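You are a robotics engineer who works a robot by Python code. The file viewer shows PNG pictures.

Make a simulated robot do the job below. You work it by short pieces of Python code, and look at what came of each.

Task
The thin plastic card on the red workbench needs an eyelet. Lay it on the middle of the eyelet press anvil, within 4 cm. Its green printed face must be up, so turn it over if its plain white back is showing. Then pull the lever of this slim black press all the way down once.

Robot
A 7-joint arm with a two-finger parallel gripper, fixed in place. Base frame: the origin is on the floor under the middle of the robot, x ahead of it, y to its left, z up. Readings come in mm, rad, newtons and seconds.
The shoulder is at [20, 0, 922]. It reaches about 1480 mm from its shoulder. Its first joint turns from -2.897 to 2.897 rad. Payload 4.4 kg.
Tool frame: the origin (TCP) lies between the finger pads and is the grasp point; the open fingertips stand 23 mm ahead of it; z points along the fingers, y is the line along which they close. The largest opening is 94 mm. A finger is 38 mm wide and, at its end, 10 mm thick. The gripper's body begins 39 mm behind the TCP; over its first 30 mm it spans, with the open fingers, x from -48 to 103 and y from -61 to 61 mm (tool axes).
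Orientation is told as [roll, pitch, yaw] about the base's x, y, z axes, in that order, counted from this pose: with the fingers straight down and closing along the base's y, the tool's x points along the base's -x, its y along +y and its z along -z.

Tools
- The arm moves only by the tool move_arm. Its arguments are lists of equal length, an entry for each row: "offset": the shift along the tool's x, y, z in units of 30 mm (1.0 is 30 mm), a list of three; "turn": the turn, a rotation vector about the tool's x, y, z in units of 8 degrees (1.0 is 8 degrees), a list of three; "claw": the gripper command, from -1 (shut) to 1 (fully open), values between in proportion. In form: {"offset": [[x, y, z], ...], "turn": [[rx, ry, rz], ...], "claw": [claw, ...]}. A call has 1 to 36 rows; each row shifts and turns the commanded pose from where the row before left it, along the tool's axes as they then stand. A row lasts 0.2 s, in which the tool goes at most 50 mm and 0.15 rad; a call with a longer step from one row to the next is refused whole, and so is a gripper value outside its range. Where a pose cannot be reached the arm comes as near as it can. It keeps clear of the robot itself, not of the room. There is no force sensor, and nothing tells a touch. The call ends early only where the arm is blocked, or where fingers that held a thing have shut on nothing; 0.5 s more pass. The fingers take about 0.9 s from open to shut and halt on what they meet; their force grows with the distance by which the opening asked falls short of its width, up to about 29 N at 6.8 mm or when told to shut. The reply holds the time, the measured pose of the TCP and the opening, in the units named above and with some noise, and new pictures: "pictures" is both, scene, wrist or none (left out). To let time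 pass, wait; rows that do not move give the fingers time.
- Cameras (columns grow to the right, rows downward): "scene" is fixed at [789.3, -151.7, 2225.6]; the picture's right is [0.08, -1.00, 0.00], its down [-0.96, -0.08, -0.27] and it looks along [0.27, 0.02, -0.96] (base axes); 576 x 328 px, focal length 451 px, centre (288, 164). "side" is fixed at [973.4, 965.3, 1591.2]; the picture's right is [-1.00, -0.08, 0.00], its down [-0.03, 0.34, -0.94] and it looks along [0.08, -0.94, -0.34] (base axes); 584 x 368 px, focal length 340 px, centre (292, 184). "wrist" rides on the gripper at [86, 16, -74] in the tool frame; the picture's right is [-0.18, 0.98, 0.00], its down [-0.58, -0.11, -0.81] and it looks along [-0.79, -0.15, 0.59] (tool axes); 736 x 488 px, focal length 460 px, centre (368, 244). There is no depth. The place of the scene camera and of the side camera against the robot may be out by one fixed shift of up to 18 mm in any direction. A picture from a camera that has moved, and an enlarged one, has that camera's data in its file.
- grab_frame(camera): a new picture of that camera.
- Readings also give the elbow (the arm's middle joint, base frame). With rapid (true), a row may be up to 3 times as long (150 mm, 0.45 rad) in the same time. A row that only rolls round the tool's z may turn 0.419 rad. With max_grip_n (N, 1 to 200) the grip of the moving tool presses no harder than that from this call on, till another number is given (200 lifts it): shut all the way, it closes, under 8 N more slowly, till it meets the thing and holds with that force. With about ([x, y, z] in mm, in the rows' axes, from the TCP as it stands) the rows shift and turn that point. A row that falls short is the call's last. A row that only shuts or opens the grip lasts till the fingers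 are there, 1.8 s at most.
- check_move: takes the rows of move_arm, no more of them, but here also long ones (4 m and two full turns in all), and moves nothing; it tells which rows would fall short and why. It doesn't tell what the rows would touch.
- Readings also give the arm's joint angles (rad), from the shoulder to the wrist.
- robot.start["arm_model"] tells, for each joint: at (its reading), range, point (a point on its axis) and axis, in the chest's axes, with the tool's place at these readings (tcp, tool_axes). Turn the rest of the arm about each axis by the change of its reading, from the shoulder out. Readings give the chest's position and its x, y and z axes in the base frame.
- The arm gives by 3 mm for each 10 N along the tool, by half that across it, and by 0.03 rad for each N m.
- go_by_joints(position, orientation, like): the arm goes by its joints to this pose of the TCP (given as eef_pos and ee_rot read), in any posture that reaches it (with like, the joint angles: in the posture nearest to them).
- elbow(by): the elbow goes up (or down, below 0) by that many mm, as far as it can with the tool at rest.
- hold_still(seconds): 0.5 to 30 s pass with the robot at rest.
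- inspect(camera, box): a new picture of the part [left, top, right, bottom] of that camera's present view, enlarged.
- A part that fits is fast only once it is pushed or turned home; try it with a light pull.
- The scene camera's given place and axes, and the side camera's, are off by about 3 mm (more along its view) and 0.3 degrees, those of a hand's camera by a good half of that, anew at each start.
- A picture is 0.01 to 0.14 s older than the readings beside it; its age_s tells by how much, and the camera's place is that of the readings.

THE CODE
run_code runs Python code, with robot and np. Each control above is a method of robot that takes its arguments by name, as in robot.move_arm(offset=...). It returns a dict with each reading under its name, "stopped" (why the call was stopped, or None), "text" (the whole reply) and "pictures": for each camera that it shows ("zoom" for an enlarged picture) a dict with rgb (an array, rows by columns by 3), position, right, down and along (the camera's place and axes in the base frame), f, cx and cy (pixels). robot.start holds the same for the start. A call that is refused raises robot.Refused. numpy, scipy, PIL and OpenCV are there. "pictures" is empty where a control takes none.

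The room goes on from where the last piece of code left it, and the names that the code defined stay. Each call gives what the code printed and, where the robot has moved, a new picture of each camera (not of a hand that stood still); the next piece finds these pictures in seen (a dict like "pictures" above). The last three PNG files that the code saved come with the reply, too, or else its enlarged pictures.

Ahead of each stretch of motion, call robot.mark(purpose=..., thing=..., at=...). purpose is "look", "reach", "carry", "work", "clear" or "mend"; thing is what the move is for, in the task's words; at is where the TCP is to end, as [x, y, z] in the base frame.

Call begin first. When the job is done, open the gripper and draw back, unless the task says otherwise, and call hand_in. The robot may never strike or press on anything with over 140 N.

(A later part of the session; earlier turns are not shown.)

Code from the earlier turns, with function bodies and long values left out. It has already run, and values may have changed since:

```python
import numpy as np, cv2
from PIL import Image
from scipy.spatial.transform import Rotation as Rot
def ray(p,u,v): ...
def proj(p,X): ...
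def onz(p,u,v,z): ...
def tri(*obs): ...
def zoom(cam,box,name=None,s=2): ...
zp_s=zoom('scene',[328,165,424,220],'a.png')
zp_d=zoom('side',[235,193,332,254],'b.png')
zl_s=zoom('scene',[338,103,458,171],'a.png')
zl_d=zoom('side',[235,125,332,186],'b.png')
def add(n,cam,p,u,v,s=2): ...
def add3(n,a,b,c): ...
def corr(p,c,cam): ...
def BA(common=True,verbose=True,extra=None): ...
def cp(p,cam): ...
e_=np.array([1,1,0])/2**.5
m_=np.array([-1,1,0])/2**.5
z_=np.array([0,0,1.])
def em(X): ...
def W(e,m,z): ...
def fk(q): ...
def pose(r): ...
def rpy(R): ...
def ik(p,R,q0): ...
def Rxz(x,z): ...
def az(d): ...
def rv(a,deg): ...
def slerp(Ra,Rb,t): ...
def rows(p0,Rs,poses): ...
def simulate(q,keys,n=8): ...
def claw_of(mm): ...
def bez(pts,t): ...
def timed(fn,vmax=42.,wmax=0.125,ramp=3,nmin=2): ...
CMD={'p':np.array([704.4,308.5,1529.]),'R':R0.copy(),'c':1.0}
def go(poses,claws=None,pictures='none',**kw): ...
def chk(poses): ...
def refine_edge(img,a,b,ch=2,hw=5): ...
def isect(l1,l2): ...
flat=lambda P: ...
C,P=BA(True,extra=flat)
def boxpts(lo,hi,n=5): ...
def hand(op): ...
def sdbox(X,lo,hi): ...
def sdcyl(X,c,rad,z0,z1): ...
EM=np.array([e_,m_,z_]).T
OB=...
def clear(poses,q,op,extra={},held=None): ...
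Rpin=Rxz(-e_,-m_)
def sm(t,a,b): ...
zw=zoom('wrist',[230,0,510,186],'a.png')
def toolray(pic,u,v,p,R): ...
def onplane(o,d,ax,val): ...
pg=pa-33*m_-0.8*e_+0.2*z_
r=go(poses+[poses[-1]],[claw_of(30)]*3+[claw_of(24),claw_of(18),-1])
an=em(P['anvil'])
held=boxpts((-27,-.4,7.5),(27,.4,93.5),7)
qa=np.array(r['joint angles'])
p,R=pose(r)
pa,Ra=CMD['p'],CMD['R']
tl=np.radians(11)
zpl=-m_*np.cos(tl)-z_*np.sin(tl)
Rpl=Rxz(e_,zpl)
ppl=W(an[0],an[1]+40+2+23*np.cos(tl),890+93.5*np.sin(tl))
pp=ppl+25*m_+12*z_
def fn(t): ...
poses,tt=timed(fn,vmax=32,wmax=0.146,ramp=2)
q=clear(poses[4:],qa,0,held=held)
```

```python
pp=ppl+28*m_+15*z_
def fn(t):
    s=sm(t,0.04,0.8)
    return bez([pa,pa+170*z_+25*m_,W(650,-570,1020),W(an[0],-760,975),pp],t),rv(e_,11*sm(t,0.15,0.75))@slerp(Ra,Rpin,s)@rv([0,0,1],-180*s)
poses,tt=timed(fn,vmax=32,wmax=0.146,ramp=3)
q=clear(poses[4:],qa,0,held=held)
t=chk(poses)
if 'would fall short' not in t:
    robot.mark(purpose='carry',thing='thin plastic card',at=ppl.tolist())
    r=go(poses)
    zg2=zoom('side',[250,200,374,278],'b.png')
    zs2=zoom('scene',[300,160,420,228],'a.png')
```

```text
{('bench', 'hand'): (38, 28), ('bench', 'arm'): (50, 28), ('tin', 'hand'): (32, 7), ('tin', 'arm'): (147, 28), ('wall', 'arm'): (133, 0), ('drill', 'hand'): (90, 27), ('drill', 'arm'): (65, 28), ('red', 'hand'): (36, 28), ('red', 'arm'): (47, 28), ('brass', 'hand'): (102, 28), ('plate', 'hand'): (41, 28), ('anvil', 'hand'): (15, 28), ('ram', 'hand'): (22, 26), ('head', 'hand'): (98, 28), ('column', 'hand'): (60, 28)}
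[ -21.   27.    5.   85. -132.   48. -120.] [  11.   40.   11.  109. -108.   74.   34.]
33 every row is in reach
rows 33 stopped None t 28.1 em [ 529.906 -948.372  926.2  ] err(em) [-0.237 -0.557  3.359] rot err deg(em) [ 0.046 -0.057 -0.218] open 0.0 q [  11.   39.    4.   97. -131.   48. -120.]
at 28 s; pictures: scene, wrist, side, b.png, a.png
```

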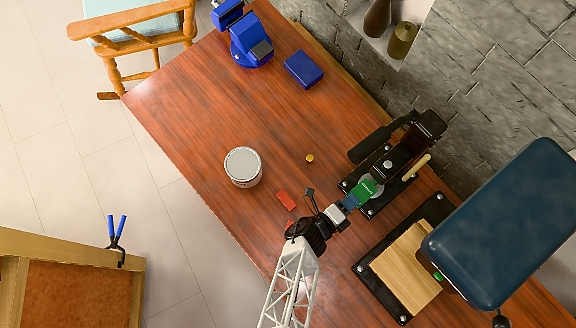

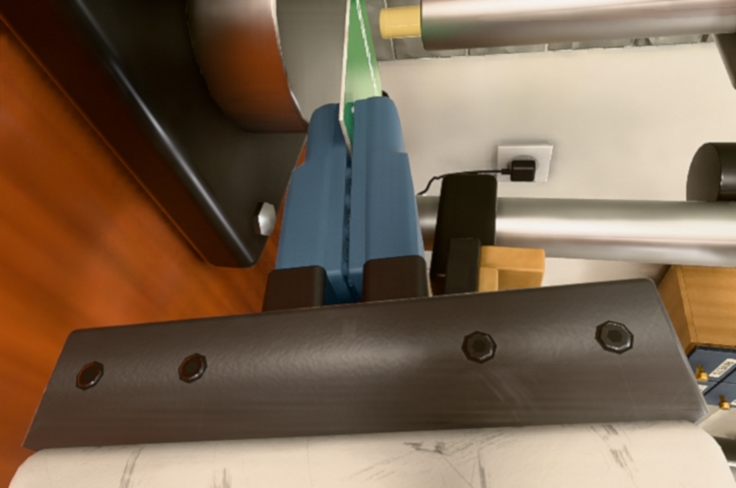

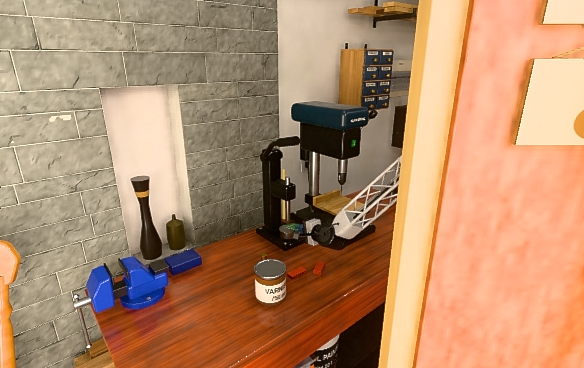

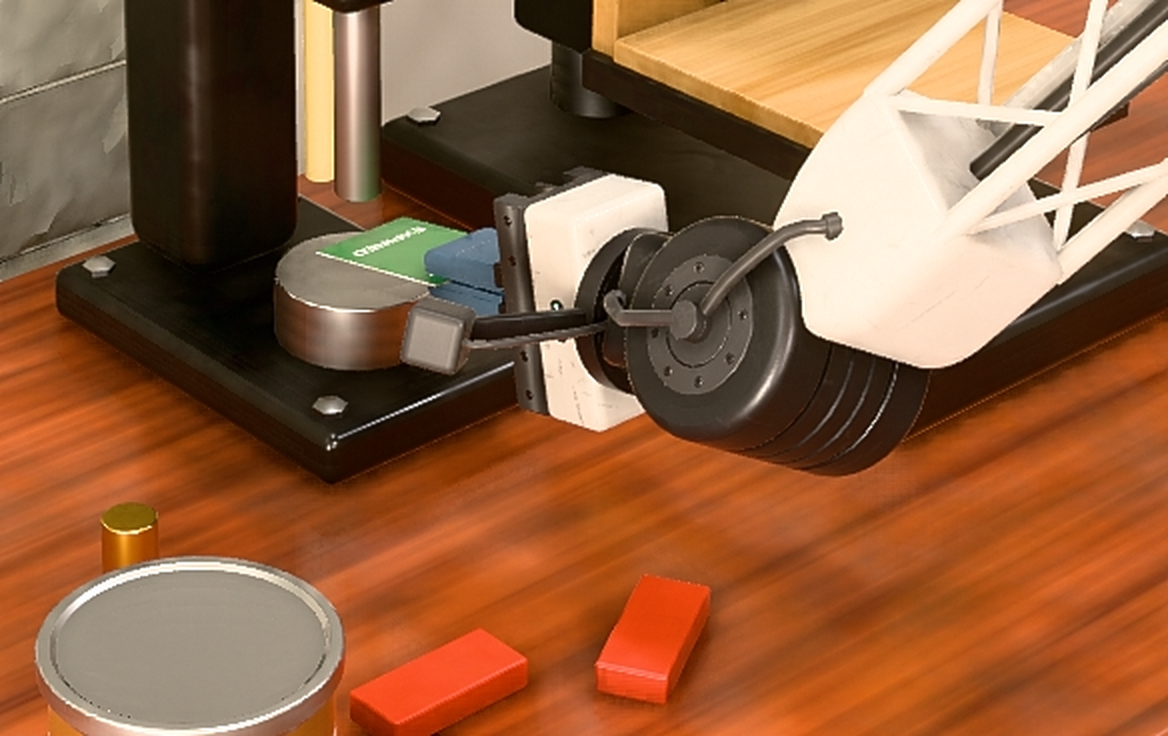

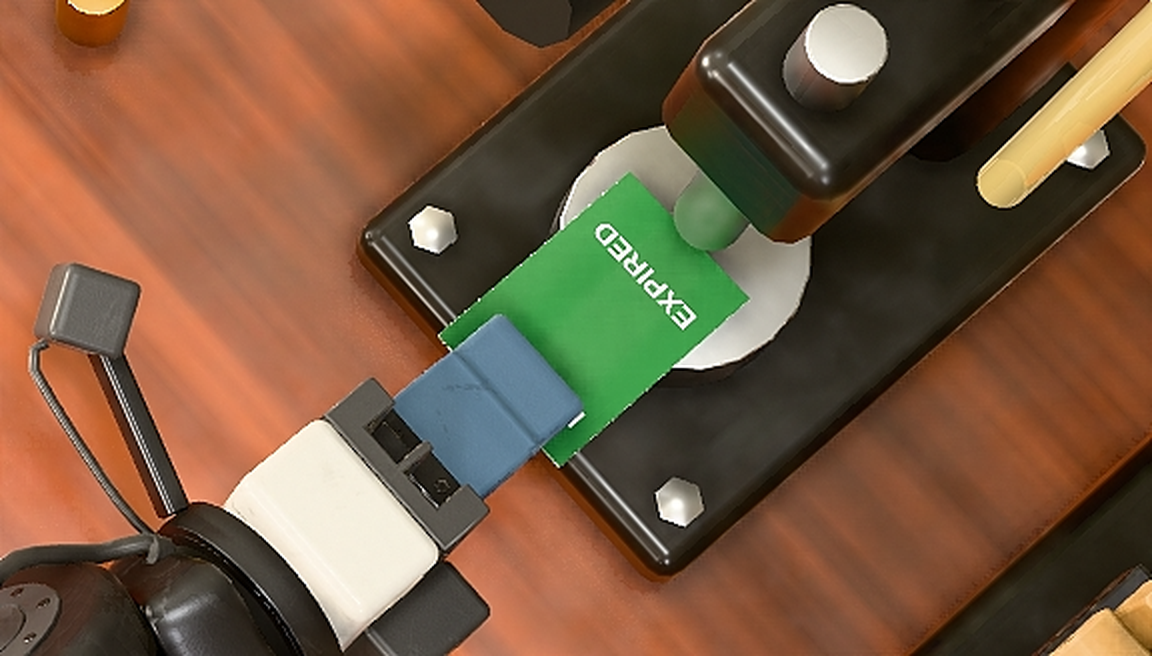

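```python
p,R=pose(r)
K=[]
for a,b in (((631,172),(315,252)),((750,298),(402,217))):
    X,e=tri((cp(zs2,'s'),a[0]/2,a[1]/2),(cp(zg2,'d'),b[0]/2,b[1]/2));K.append(X);print(em(X),e,em(X)-an,R.T@(X-p))
w6=robot.grab_frame(camera='wrist')['pictures']['wrist']
im=w6['rgb'].copy()
for zz,col in ((891.4,(0,255,0)),(889,(0,0,255))):
    for a in range(0,360,6):
        u=proj(w6,np.r_[P['anvil'][:2],zz]+40*az(a));cv2.circle(im,(int(u[0]),int(u[1])),1,col,-1)
Image.fromarray(im[:260,150:500]).resize((1400,1040),Image.LANCZOS).save('a.png')
```

```text
[  557.869 -1038.192   910.98 ] [0.2, 0.2] [27.726  2.2   19.565] [28.289  2.224 90.973]
[  504.816 -1038.816   911.436] [0.3, 0.3] [-25.327   1.576  20.021] [-24.76    2.882  91.686]
at 28 s; pictures: a.png
```

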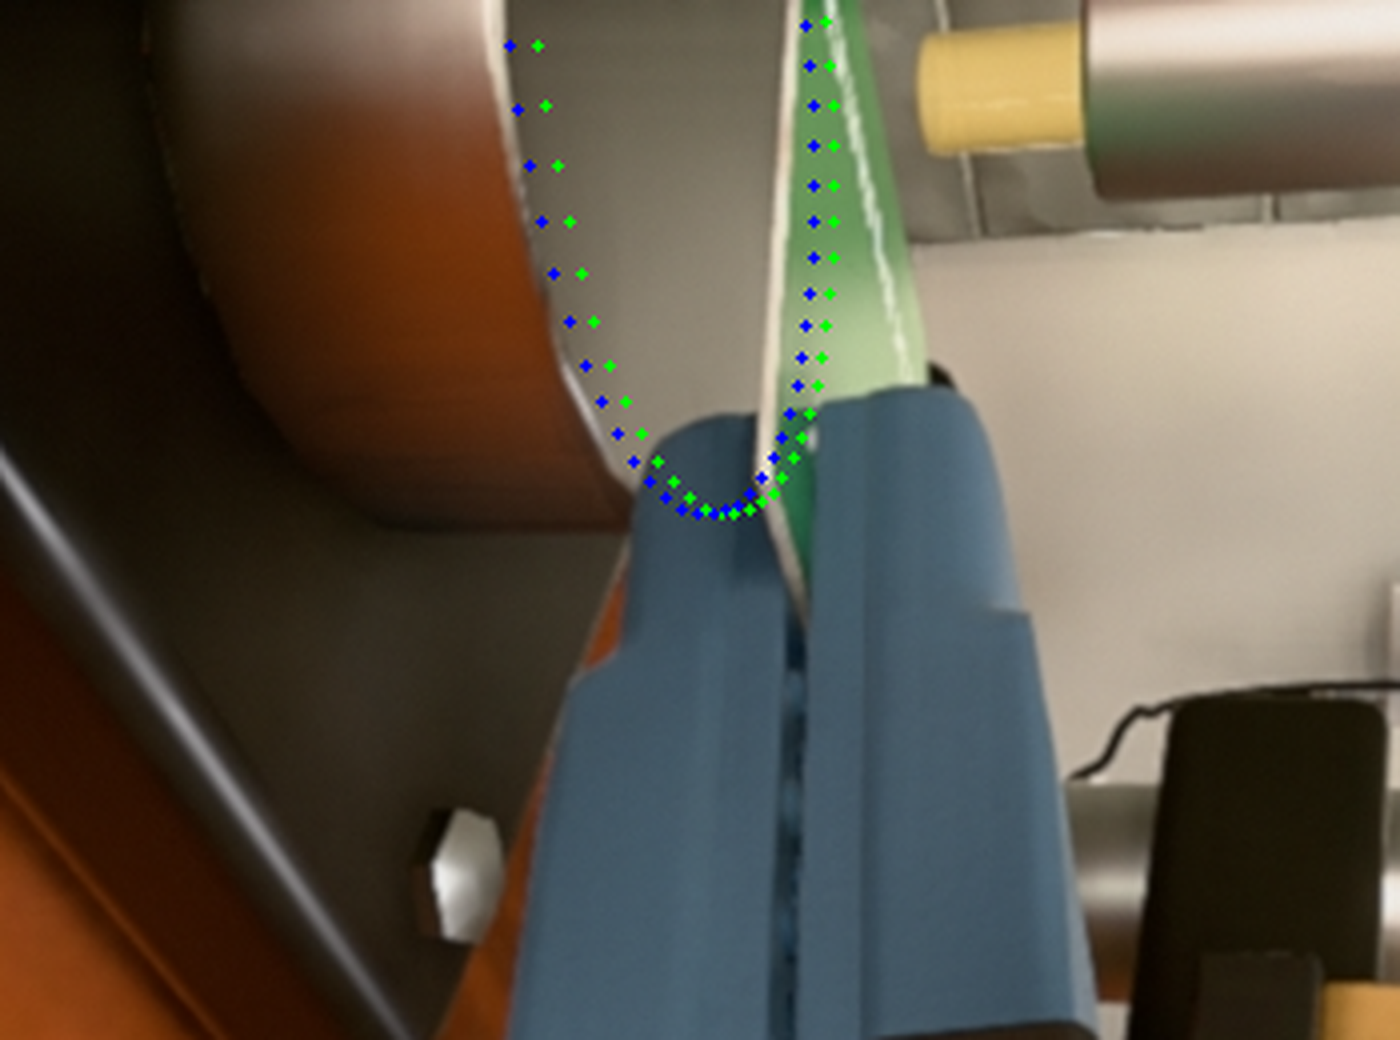

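```python
CMD.update(p=p,R=slerp(CMD['R'],R,0.5));pa,Ra=CMD['p'],CMD['R']
pe=pa-28.5*m_-1.2*e_-18.3*z_
poses=[(bez([pa,pa-28.5*m_-6*z_,pe],t),Ra) for t in (.1,.3,.55,.78,.93,1)]
robot.mark(purpose='carry',thing='thin plastic card',at=pe.tolist())
r=go(poses)
print(r['text'])
zg2=zoom('side',[250,205,347,266],'b.png')
zs2=zoom('scene',[320,165,416,220],'a.png')
```

```text
rows 6 stopped None t 29.6 em [ 528.704 -975.171  907.6  ] err(em) [-0.002  1.701 -0.3  ] rot err deg(em) [-0.091 -0.028 -0.052] open 0.0 q [  12.   41.    4.   94. -133.   47. -119.]
time: 29.6
eef_pos: [1063.4, -315.7, 907.6]
ee_rot: [1.38, 0.001, -2.359]
opening: 0.0
joint angles: [0.206, 0.717, 0.066, 1.648, -2.318, 0.826, -2.079]
elbow: [504.0, -103.0, 1383.2]
joints allow a turn about the tool's z of: [5.061, -0.873]
chest position: [-0.4, 1.0, 922.5]
chest axes: [[1.0, 0.0, 0.0], [0.0, 1.0, 0.0], [0.0, 0.0, 1.0]]
at 30 s; pictures: scene, wrist, side, b.png, a.png
```

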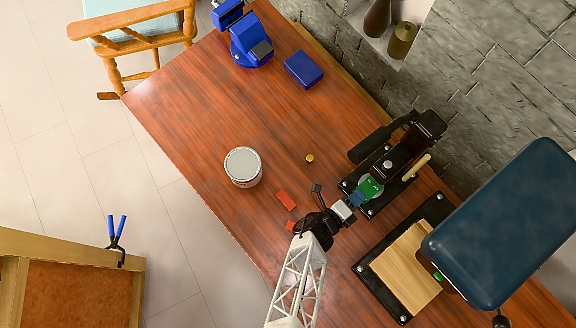

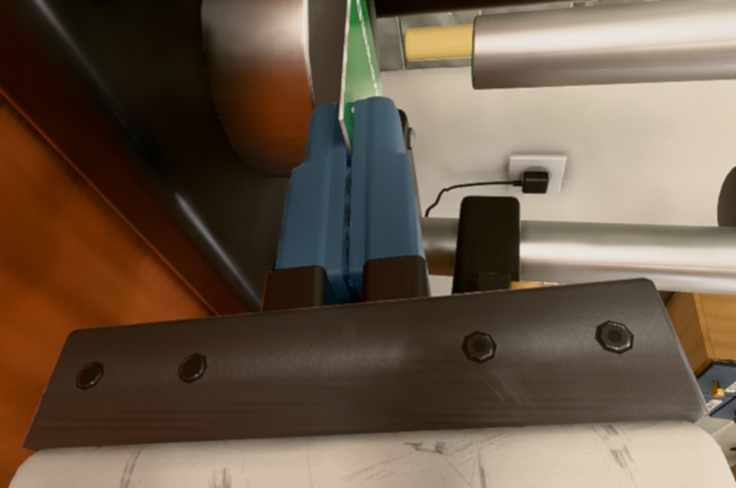

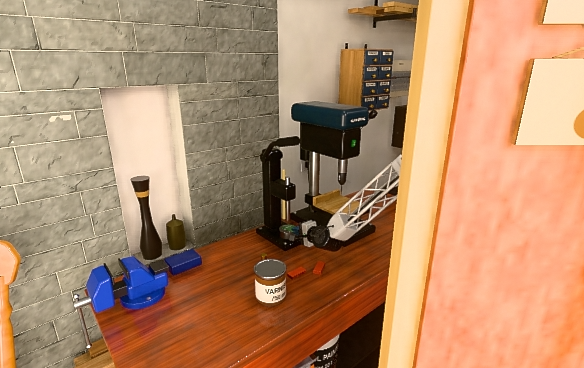

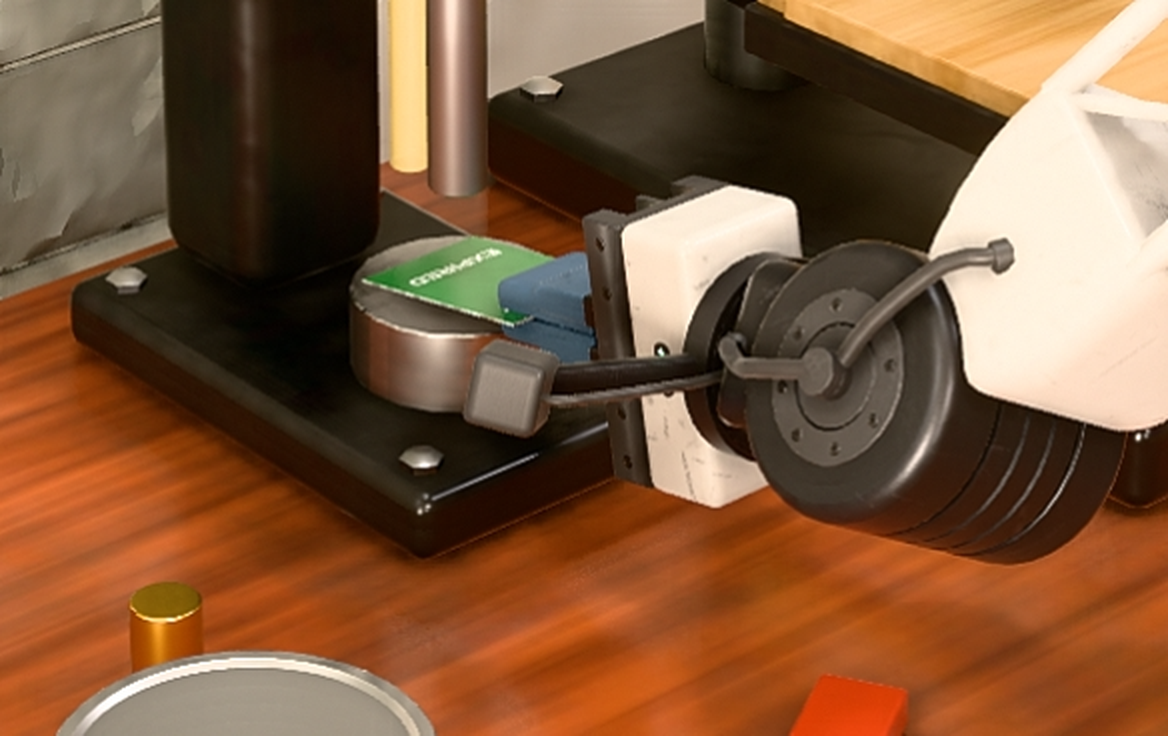

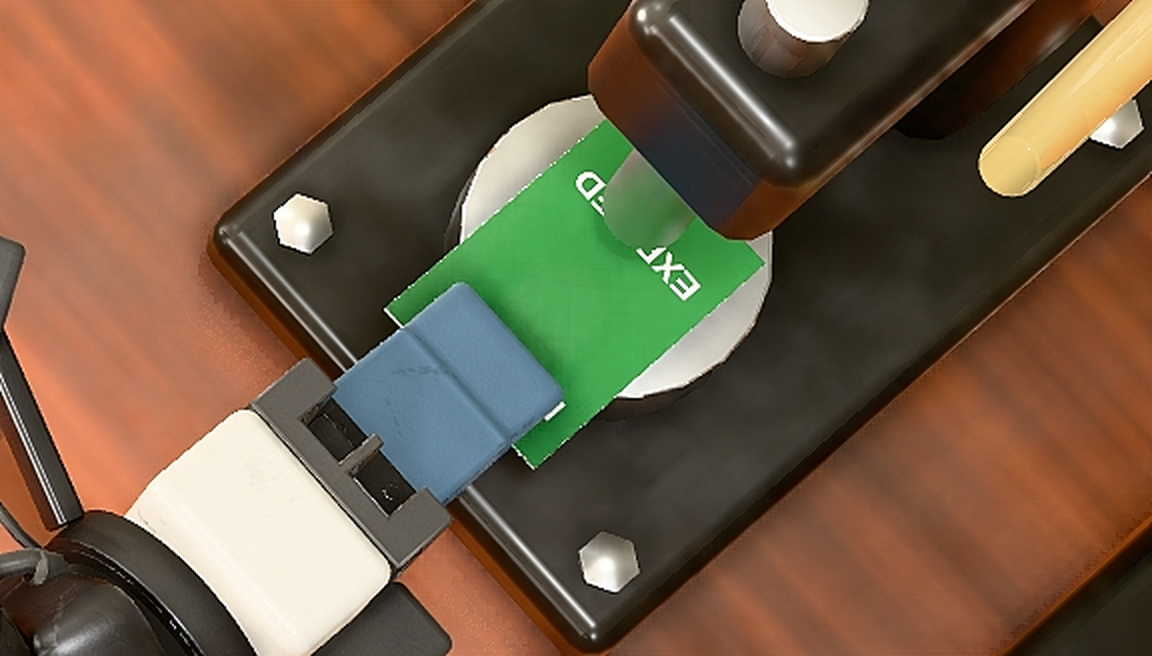

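```python
X,e=tri((cp(zs2,'s'),765/2,262/2),(cp(zg2,'d'),469/2,236/2));print(em(X)-an,e)
if X[2]-an[2]<4:
    r=go([(CMD['p'],CMD['R'])]*4,[claw_of(x) for x in (13,22,31,41)])
zg2=zoom('side',[250,205,347,266],'b.png')
zs2=zoom('scene',[320,165,416,220],'a.png')
# lever geometry
def one(pic,cam,u,v,ev):
    o,d=ray(cp(pic,cam),u/2,v/2);return em(o+d*(ev-o@e_)/(d@e_))
print('hend',em(P['hend']))
for n,a,b in (('handle start',(456,284),(530,213)),('bend',(610,165),(443,237)),('hub outer',(690,137),(333,400)),('hub far',(950,365),(551,357))):
    X,e=tri((cp(zl_s,'s'),a[0]/2,a[1]/2),(cp(zl_d,'d'),b[0]/2,b[1]/2));print(n,em(X),e)
for ev in (580,584,588):print(one(zl_d,'d',333,400,ev))
```

```text
[-26.811 -25.615   1.288] [0.8, 0.8]
rows 4 stopped None t 31.6 em [ 527.785 -974.393  906.5  ] err(em) [-0.921  2.478 -1.4  ] rot err deg(em) [-0.091 -0.028 -0.052] open 41.1 q [  12.   41.    4.   94. -133.   47. -119.]
hend [ 576.665 -931.267 1310.595]
handle start [  577.552 -1032.767  1284.894] [1.1, 1.1]
bend [  576.073 -1085.692  1268.119] [1.1, 1.1]
hub outer [  579.972 -1140.71   1199.189] [3.1, 3.1]
hub far [  490.162 -1141.081  1201.319] [3.5, 3.5]
[  580.   -1145.61  1199.31]
[  584.    -1139.903  1201.232]
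[  588.    -1134.196  1203.153]
at 32 s; pictures: scene, wrist, side, b.png, a.png
```

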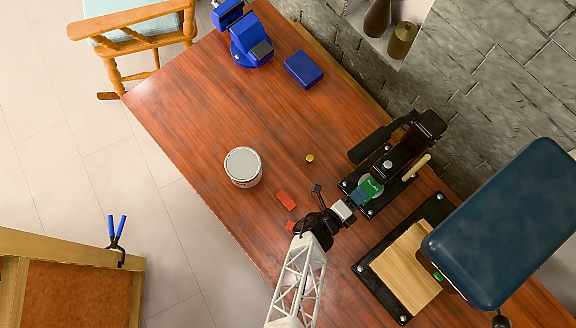

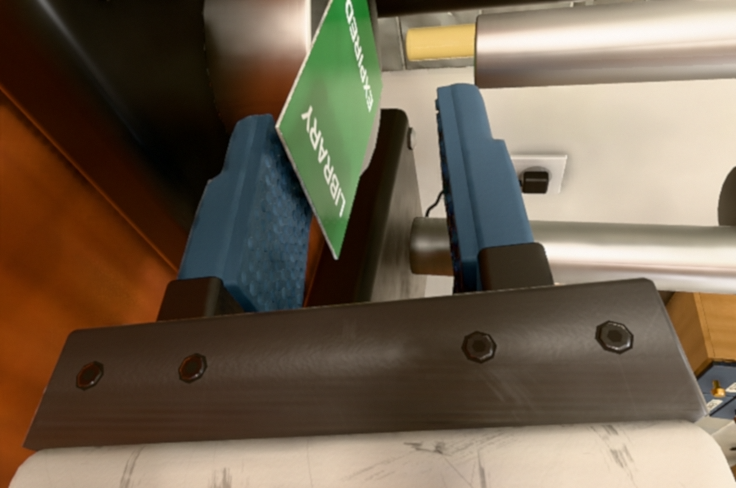

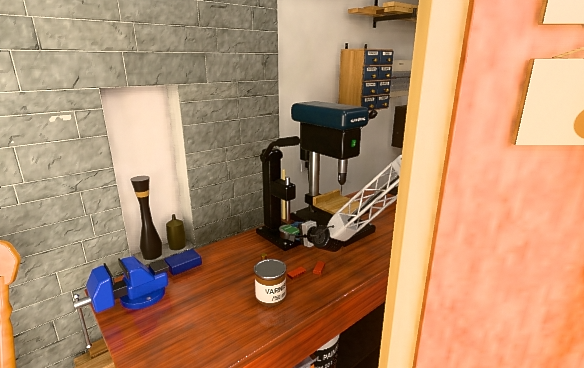

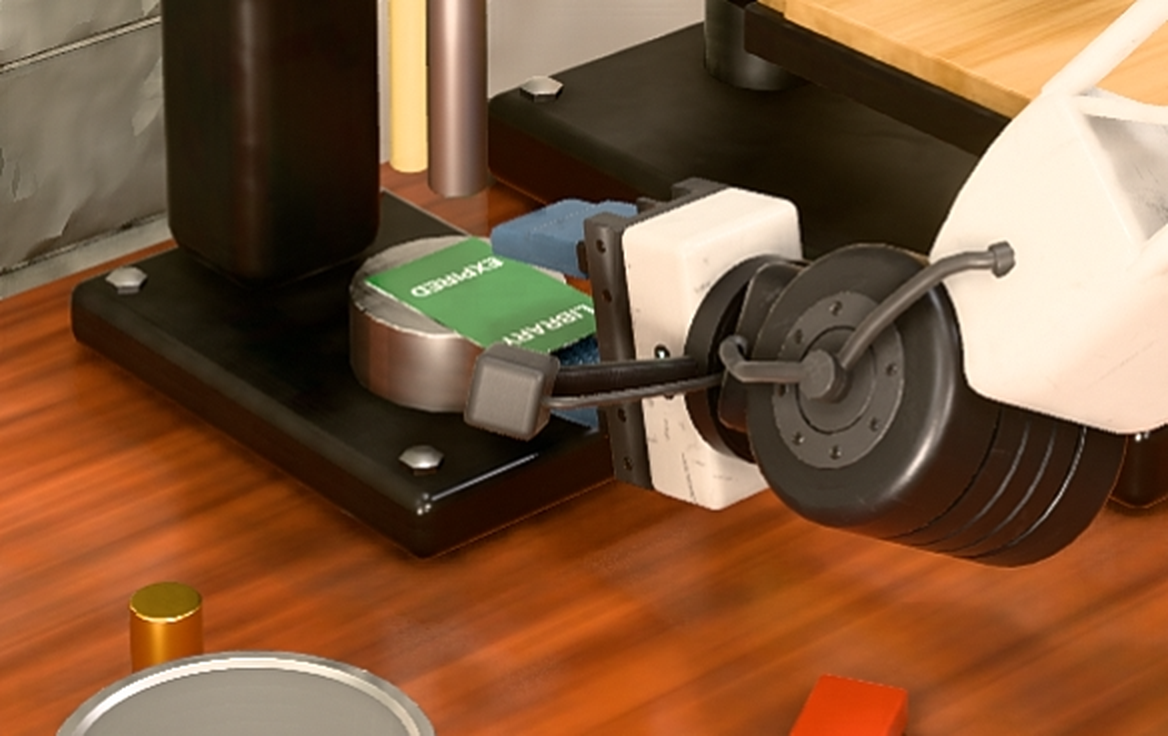

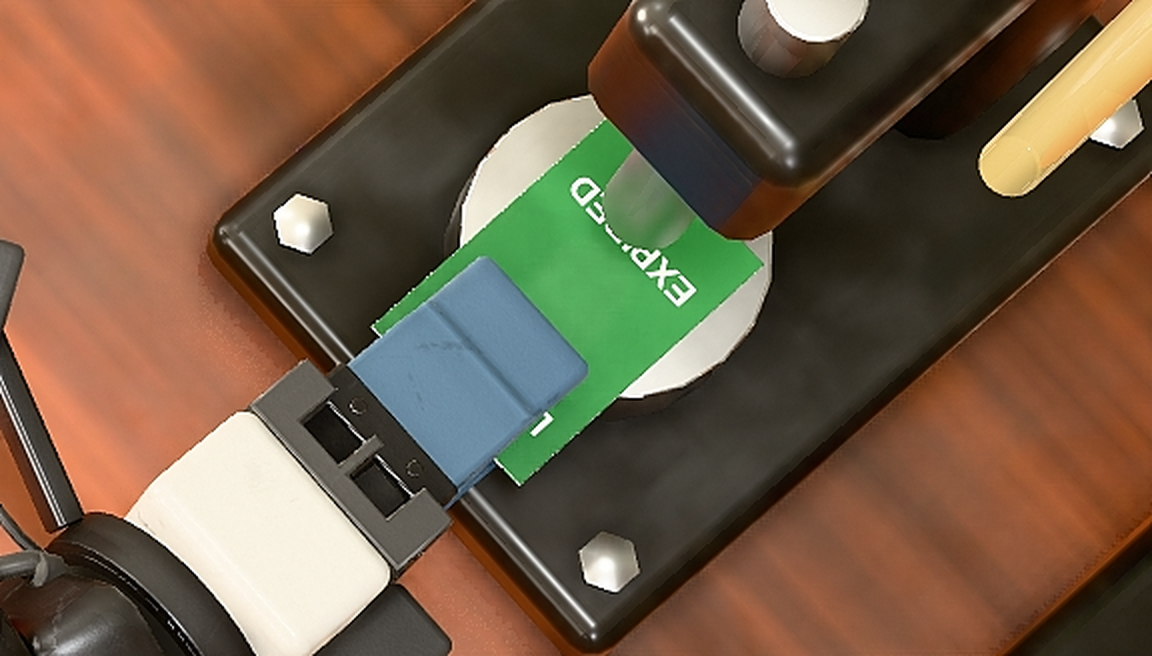

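```python
p,R=pose(r);CMD.update(p=(p+CMD['p'])/2);pa,Ra=CMD['p'],CMD['R']
pe=pa+45*m_
robot.mark(purpose='clear',thing='thin plastic card',at=pe.tolist())
r=go([(pa+(pe-pa)*t,Ra) for t in (.12,.4,.75,1)])
zs2=zoom('scene',[320,165,416,220],'a.png')
piv=W(575.5,-1141.5,1198.5);hend=W(575.5,-933,1308);hd=m_*np.cos(np.radians(14.2))+z_*np.sin(np.radians(14.2))
tg=np.radians(72);zgp=-m_*np.cos(tg)-z_*np.sin(tg);Rg=Rxz(-m_,zgp)
hp=hend-25*hd;pg=hp-5*zgp;print(em(pg),np.linalg.norm(hp-piv))
qa=np.array(r['joint angles']);pa,Ra=CMD['p'],CMD['R']
def sdseg(X,a,b,rad):
    t=np.clip((X-a)@(b-a)/((b-a)@(b-a)),0,1);return np.linalg.norm(X-a-t[:,None]*(b-a),axis=1)-rad
def fn(t):
    x=bez([pa,pa+70*m_+90*z_,W(575.5,-800,1330),pg-115*zgp,pg],t);x=x+e_*((pa+(pg-pa)*sm(t,0,.6)-x)@e_)
    return x,slerp(Ra,Rg,sm(t,0.02,0.72))
poses,tt=timed(fn,vmax=36,wmax=0.14,ramp=4)
q=clear(poses,qa,66,{'handle':lambda X:sdseg(X,hend-10*hd,hend-150*hd,18),'card':lambda X:sdbox(X@EM,(502,-1068,888),(557,-980,891))})
for x,RR in poses: print(em(x).round(),em(RR[:,1]).round(2))
def arc(p,R,a): M=rv(e_,-a);return piv+M@(p-piv),M@R
chk(poses+[arc(pg,Rg,a) for a in (15,30,45,60,75,90)])
for a in (30,60,70,80,90):
    print(a,em(arc(pg,Rg,a)[0]));q=clear([arc(pg,Rg,a)],q,34)
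```

```text
rows 4 stopped None t 32.8 em [ 528.209 -929.421  906.9  ] err(em) [-0.036  1.211 -0.3  ] rot err deg(em) [-0.091 -0.028 -0.052] open 41.1 q [  10.   38.    5.   98. -133.   50. -118.]
[ 575.5   -955.691 1306.623] 211.27700842651268
{('bench', 'hand'): (28, 0), ('bench', 'arm'): (40, 0), ('tin', 'hand'): (116, 2), ('tin', 'arm'): (148, 0), ('drill', 'hand'): (88, 0), ('drill', 'arm'): (62, 20), ('red', 'hand'): (23, 0), ('red', 'arm'): (39, 0), ('brass', 'hand'): (112, 0), ('plate', 'hand'): (34, 0), ('anvil', 'hand'): (57, 0), ('ram', 'hand'): (71, 0), ('head', 'hand'): (82, 3), ('column', 'hand'): (123, 20), ('handle', 'hand'): (14, 11), ('handle', 'arm'): (100, 11), ('card', 'hand'): (39, 0)}
[   6.   29.  -14.   64. -132.   44. -148.] [  13.   41.    5.  101.  -10.   75. -118.]
[ 528. -927.  912.] [-0.   -0.19  0.98]
[ 529. -919.  925.] [-0.01 -0.19  0.98]
[ 531. -908.  946.] [-0.03 -0.21  0.98]
[ 534. -896.  977.] [-0.1  -0.24  0.96]
[ 539. -885. 1010.] [-0.2  -0.29  0.94]
[ 544. -877. 1043.] [-0.31 -0.32  0.9 ]
[ 548. -871. 1074.] [-0.42 -0.35  0.84]
[ 553. -866. 1102.] [-0.52 -0.36  0.78]
[ 557. -863. 1129.] [-0.62 -0.36  0.7 ]
[ 561. -861. 1156.] [-0.71 -0.35  0.62]
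[ 565. -860. 1182.] [-0.79 -0.32  0.53]
[ 568. -861. 1207.] [-0.86 -0.28  0.43]
[ 571. -862. 1232.] [-0.91 -0.24  0.33]
[ 574. -866. 1258.] [-0.96 -0.18  0.23]
[ 575. -871. 1284.] [-0.98 -0.11  0.14]
[ 575. -882. 1314.] [-1.   -0.03  0.04]
[ 575. -903. 1342.] [-1.  0.  0.]
[ 575. -933. 1342.] [-1.  0.  0.]
[ 576. -948. 1325.] [-1.  0.  0.]
[ 575. -954. 1312.] [-1.  0.  0.]
[ 575. -956. 1307.] [-1.  0.  0.]
27 every row is in reach
30 [ 575.5   -926.523 1199.232]
{('drill', 'hand'): (122, 0), ('drill', 'arm'): (111, 0), ('ram', 'hand'): (100, 0), ('head', 'hand'): (107, 0), ('column', 'hand'): (144, 0)}
[   9.   31.   -6.   86.  -47.   36. -114.] [   9.   31.   -6.   86.  -47.   36. -114.]
60 [ 575.5   -954.959 1091.646]
{('drill', 'hand'): (122, 0), ('drill', 'arm'): (111, 0), ('ram', 'hand'): (50, 0), ('head', 'hand'): (31, 0), ('column', 'hand'): (119, 0)}
[   9.   30.    8.   88. -117.   40.  -48.] [   9.   30.    8.   88. -117.   40.  -48.]
70 [ 575.5   -976.348 1060.877]
{('drill', 'hand'): (122, 0), ('drill', 'arm'): (101, 0), ('red', 'arm'): (143, 0), ('ram', 'hand'): (33, 0), ('head', 'hand'): (12, 0), ('column', 'hand'): (100, 0)}
[   9.   33.   10.   86. -130.   49.  -37.] [   9.   33.   10.   86. -130.   49.  -37.]
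80 [  575.5   -1002.755  1034.289]
{('bench', 'hand'): (141, 0), ('bench', 'arm'): (102, 0), ('tin', 'arm'): (124, 0), ('drill', 'hand'): (122, 0), ('drill', 'arm'): (93, 0), ('red', 'hand'): (140, 0), ('red', 'arm'): (89, 0), ('brass', 'hand'): (141, 0), ('plate', 'hand'): (117, 0), ('plate', 'arm'): (136, 0), ('anvil', 'hand'): (102, 0), ('anvil', 'arm'): (141, 0), ('ram', 'hand'): (9, 0), ('ram', 'arm'): (142, 0), ('head', 'hand'): (-12, 0), ('head', 'arm'): (128, 0), ('column', 'hand'): (72, 0)}
[  10.   36.   12.   83. -139.   58.  -30.] [  10.   36.   12.   83. -139.   58.  -30.]
90 [  575.5   -1033.377  1012.691]
{('bench', 'hand'): (104, 0), ('bench', 'arm'): (53, 0), ('tin', 'arm'): (115, 0), ('drill', 'hand'): (122, 0), ('drill', 'arm'): (73, 0), ('red', 'hand'): (127, 0), ('red', 'arm'): (45, 0), ('brass', 'hand'): (107, 0), ('brass', 'arm'): (113, 0), ('plate', 'hand'): (76, 0), ('plate', 'arm'): (74, 0), ('anvil', 'hand'): (61, 0), ('anvil', 'arm'): (84, 0), ('ram', 'hand'): (5, 0), ('ram', 'arm'): (102, 0), ('head', 'hand'): (-10, 0), ('head', 'arm'): (108, 0), ('column', 'hand'): (39, 0)}
[  12.   41.   13.   78. -145.   67.  -26.] [  12.   41.   13.   78. -145.   67.  -26.]
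at 33 s; pictures: scene, wrist, side, a.png
```

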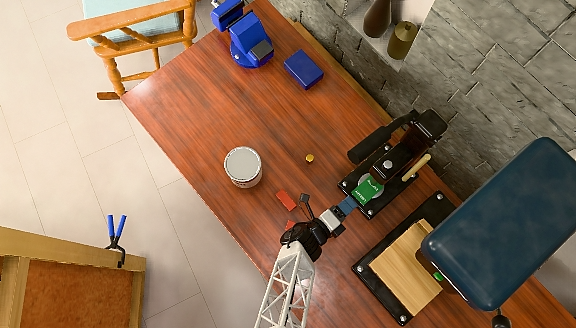

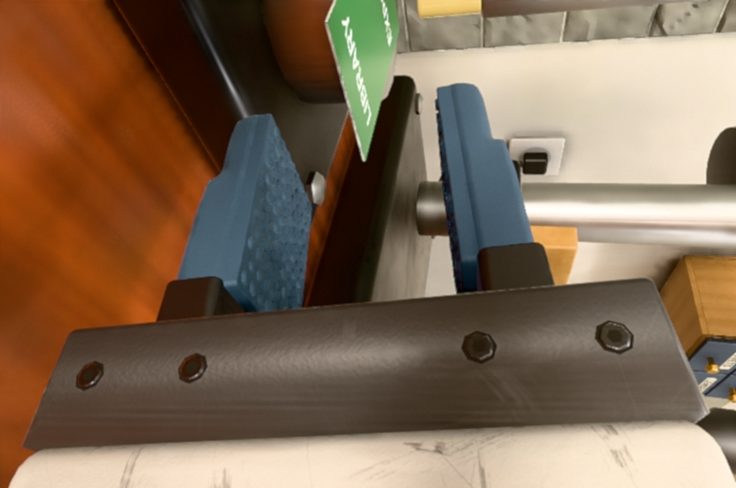

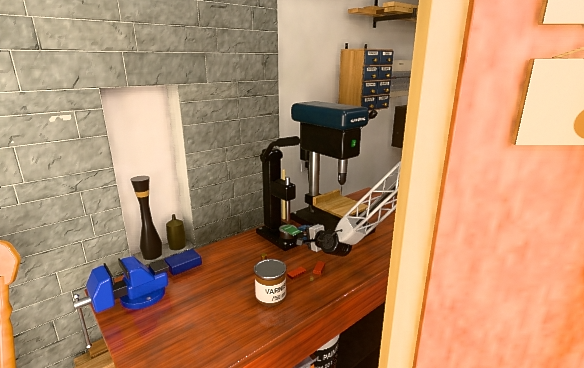

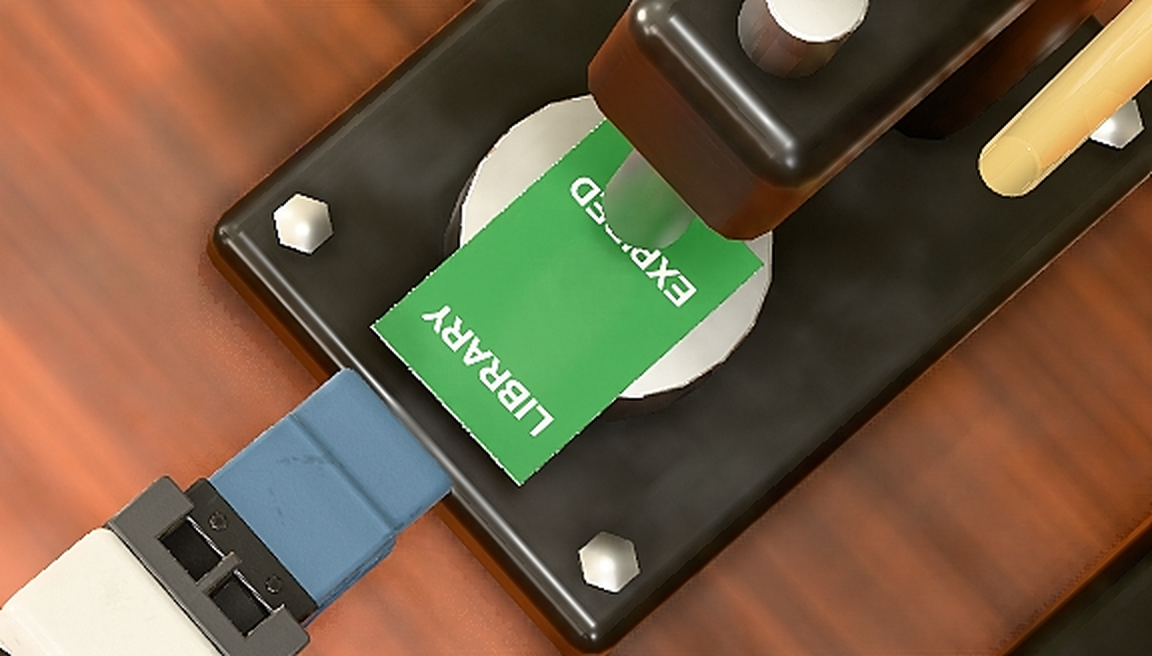

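```python
cc=(onz(cp(zs2,'s'),372/2,327/2,an[2]+.8)+onz(cp(zs2,'s'),763/2,265/2,an[2]+.8))/2;print('card off centre',em(cc)-an)
def fn(t):
    x=bez([pa,pa+100*m_+110*z_,W(575.5,-740,1350),pg-115*zgp,pg],t);x=x+e_*((pa+(pg-pa)*sm(t,0,.6)-x)@e_)
    return x,slerp(Ra,Rg,sm(t,0.02,0.74))
poses,tt=timed(fn,vmax=36,wmax=0.14,ramp=4)
HND={'handle':lambda X:sdseg(X,hend-10*hd,hend-150*hd,18),'card':lambda X:sdbox(X@EM,(502,-1068,888),(557,-980,891))}
q=clear(poses,qa,66,HND)
dd=[int(HND['handle'](x+hand(66)@RR.T).min()) for x,RR in poses];print(dd)
t=chk(poses)
if 'would fall short' not in t and min(dd[:15])>35:
    robot.mark(purpose='reach',thing='lever of the eyelet press',at=pg.tolist())
    r=go(poses,np.interp(np.arange(len(poses)),[4,9],[claw_of(41),claw_of(66)]))
    zg3=zoom('side',[200,100,380,250],'b.png')
    zs3=zoom('scene',[320,100,460,200],'a.png')
```

```text
card off centre [-1.495 18.767  0.8  ]
{('bench', 'hand'): (27, 0), ('bench', 'arm'): (40, 0), ('tin', 'hand'): (116, 2), ('tin', 'arm'): (148, 0), ('drill', 'hand'): (88, 0), ('drill', 'arm'): (62, 21), ('red', 'hand'): (22, 0), ('red', 'arm'): (39, 0), ('brass', 'hand'): (112, 0), ('plate', 'hand'): (35, 0), ('anvil', 'hand'): (58, 0), ('ram', 'hand'): (72, 0), ('head', 'hand'): (89, 2), ('column', 'hand'): (123, 21), ('handle', 'hand'): (15, 19), ('handle', 'arm'): (101, 21), ('card', 'hand'): (39, 0)}
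[   4.   27.  -13.   64. -132.   44. -147.] [  13.   41.    5.  102.  -10.   74. -118.]
[309, 299, 283, 257, 228, 198, 170, 138, 108, 81, 60, 47, 45, 53, 63, 52, 40, 28, 17, 15, 15, 15]
22 every row is in reach
rows 22 stopped None t 37.6 em [ 574.736 -956.15  1305.3  ] err(em) [-0.764 -0.459 -1.323] rot err deg(em) [ 0.124  0.163 -0.293] open 66.2 q [  13.   40.  -10.   63.  -10.   72. -146.]
at 38 s; pictures: scene, wrist, side, b.png, a.png
```

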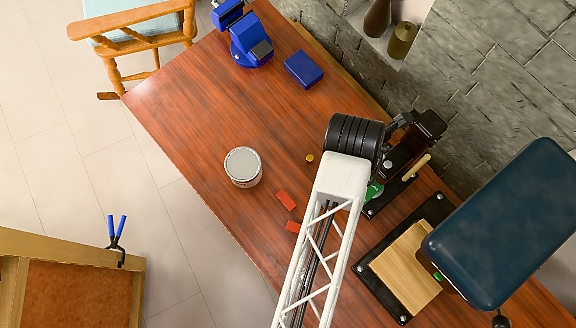

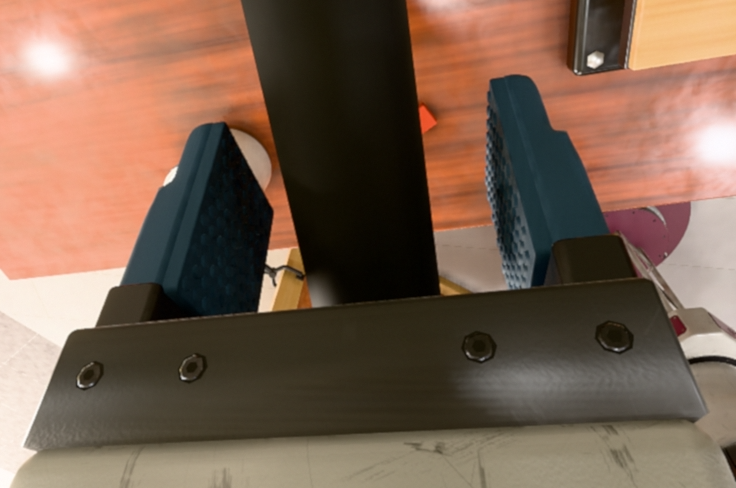

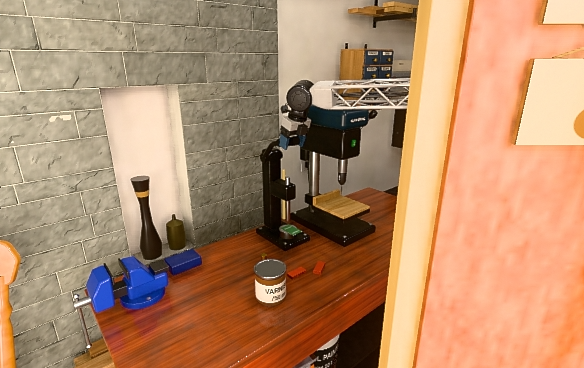

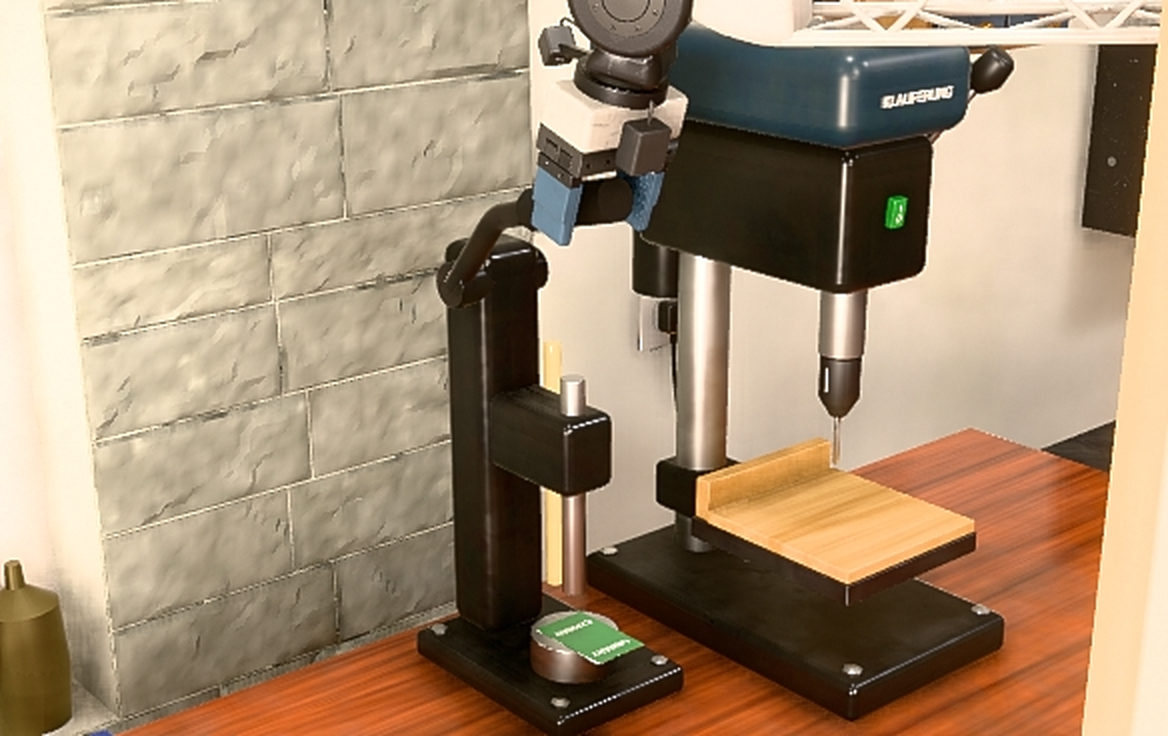

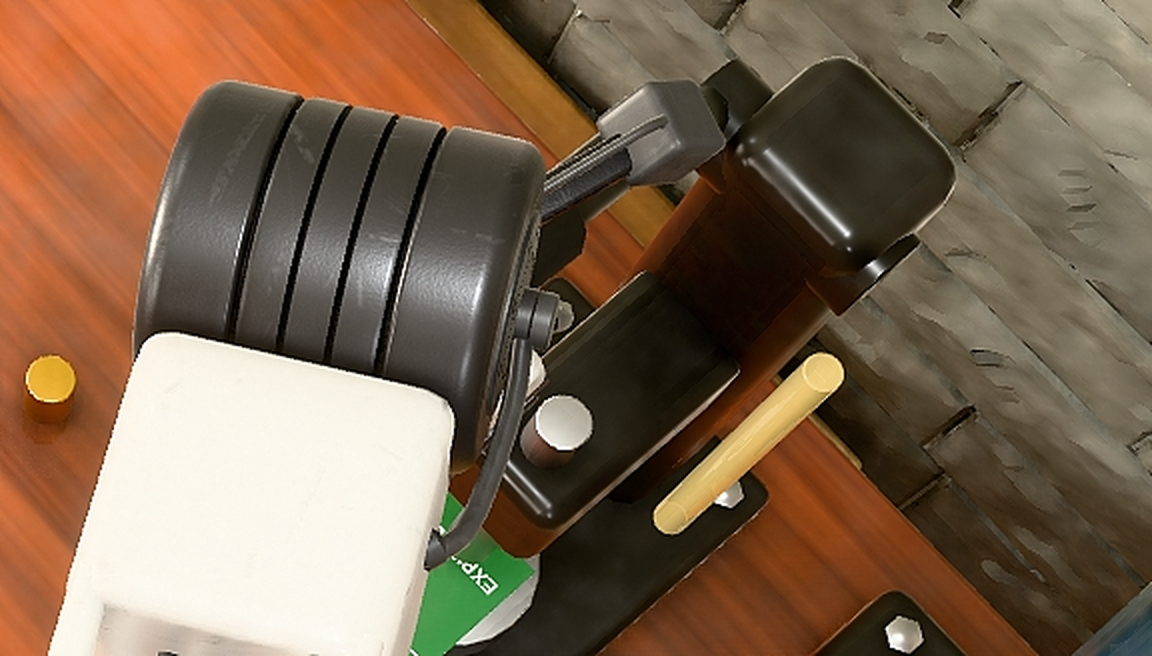

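```python
p,R=pose(r);w7=robot.grab_frame(camera='wrist')['pictures']['wrist']
Ns=[]
for a,b in (((241,0),(312,306)),((406,0),(440,294))):
    o,d1=toolray(w7,*a,p,R);_,d2=toolray(w7,*b,p,R);n=np.cross(d1,d2);n/=np.linalg.norm(n);n*=np.sign(n[1]);Ns.append(n)
ax=np.cross(*Ns);ax/=np.linalg.norm(ax);print('axis',ax,em(R@ax))
for rad in (15,16,17):
    x=np.linalg.solve([Ns[0],Ns[1],[1,0,0]],[Ns[0]@o+rad,Ns[1]@o-rad,0]);print(rad,x)
print(R.T@(hp-p))
zl0=zoom('side',[235,125,332,186],'a.png')
zr0=zoom('side',[235,193,332,254],'b.png')
```

```text
axis [-0.85   0.003 -0.528] [0.003 0.97  0.241]
15 [  0.     -1.705 -14.501]
16 [ 0.    -2.771 -7.006]
17 [ 0.    -3.836  0.49 ]
[-0.023 -0.779  3.597]
at 38 s; pictures: a.png, b.png
```

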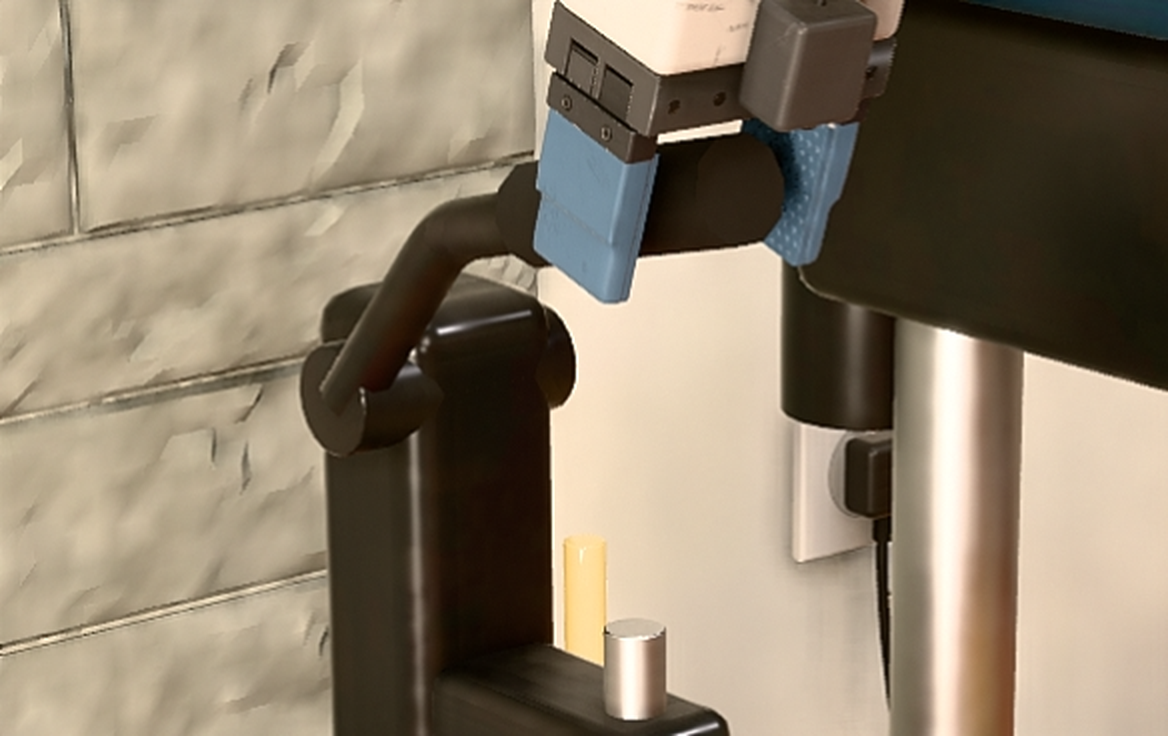

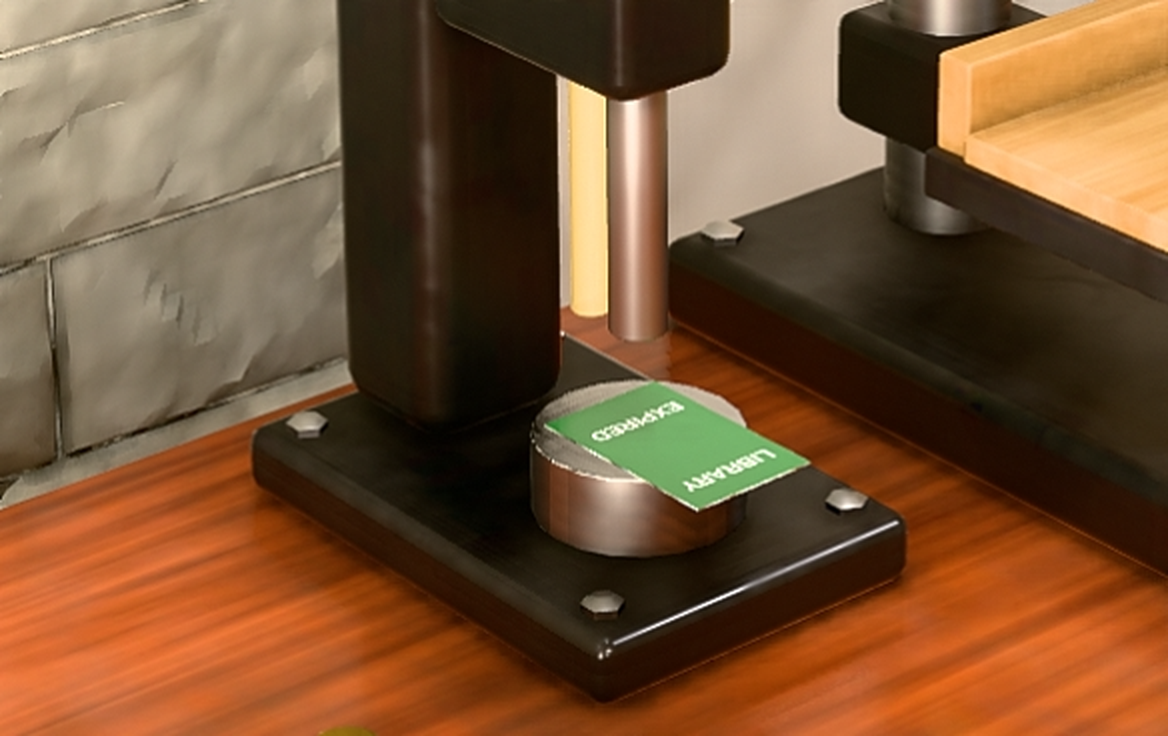

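```python
CMD.update(p=(2*p+CMD['p'])/3,R=slerp(CMD['R'],R,0.4));pa,Ra=CMD['p'],CMD['R']
pG=pa+2.1*e_;RG=Rg
r=go([(pG,RG),(pG,RG)],[claw_of(48),-1])
if 25<r['opening']<40:
    robot.mark(purpose='work',thing='lever of the eyelet press',at=arc(pG,RG,30)[0].tolist())
    poses,tt=timed(lambda t:arc(pG,RG,30*t),vmax=16,wmax=0.08,ramp=2)
    r=go(poses)
zl1=zoom('side',[235,135,332,196],'a.png')
zr1=zoom('side',[235,193,332,254],'b.png')
```

```text
rows 2 stopped None t 38.7 em [ 577.918 -955.089 1305.7  ] err(em) [ 0.827  0.908 -0.041] rot err deg(em) [0.123 0.109 0.24 ] open 35.9 q [  12.   40.  -10.   63.  -10.   72. -146.]
rows 9 stopped None t 40.9 em [ 576.858 -928.573 1197.9  ] err(em) [-0.233 -1.343 -0.722] rot err deg(em) [-0.587  0.114 -0.025] open 35.9 q [   9.   29.   -2.   84.  -48.   36. -113.]
at 41 s; pictures: scene, wrist, side, a.png, b.png
```

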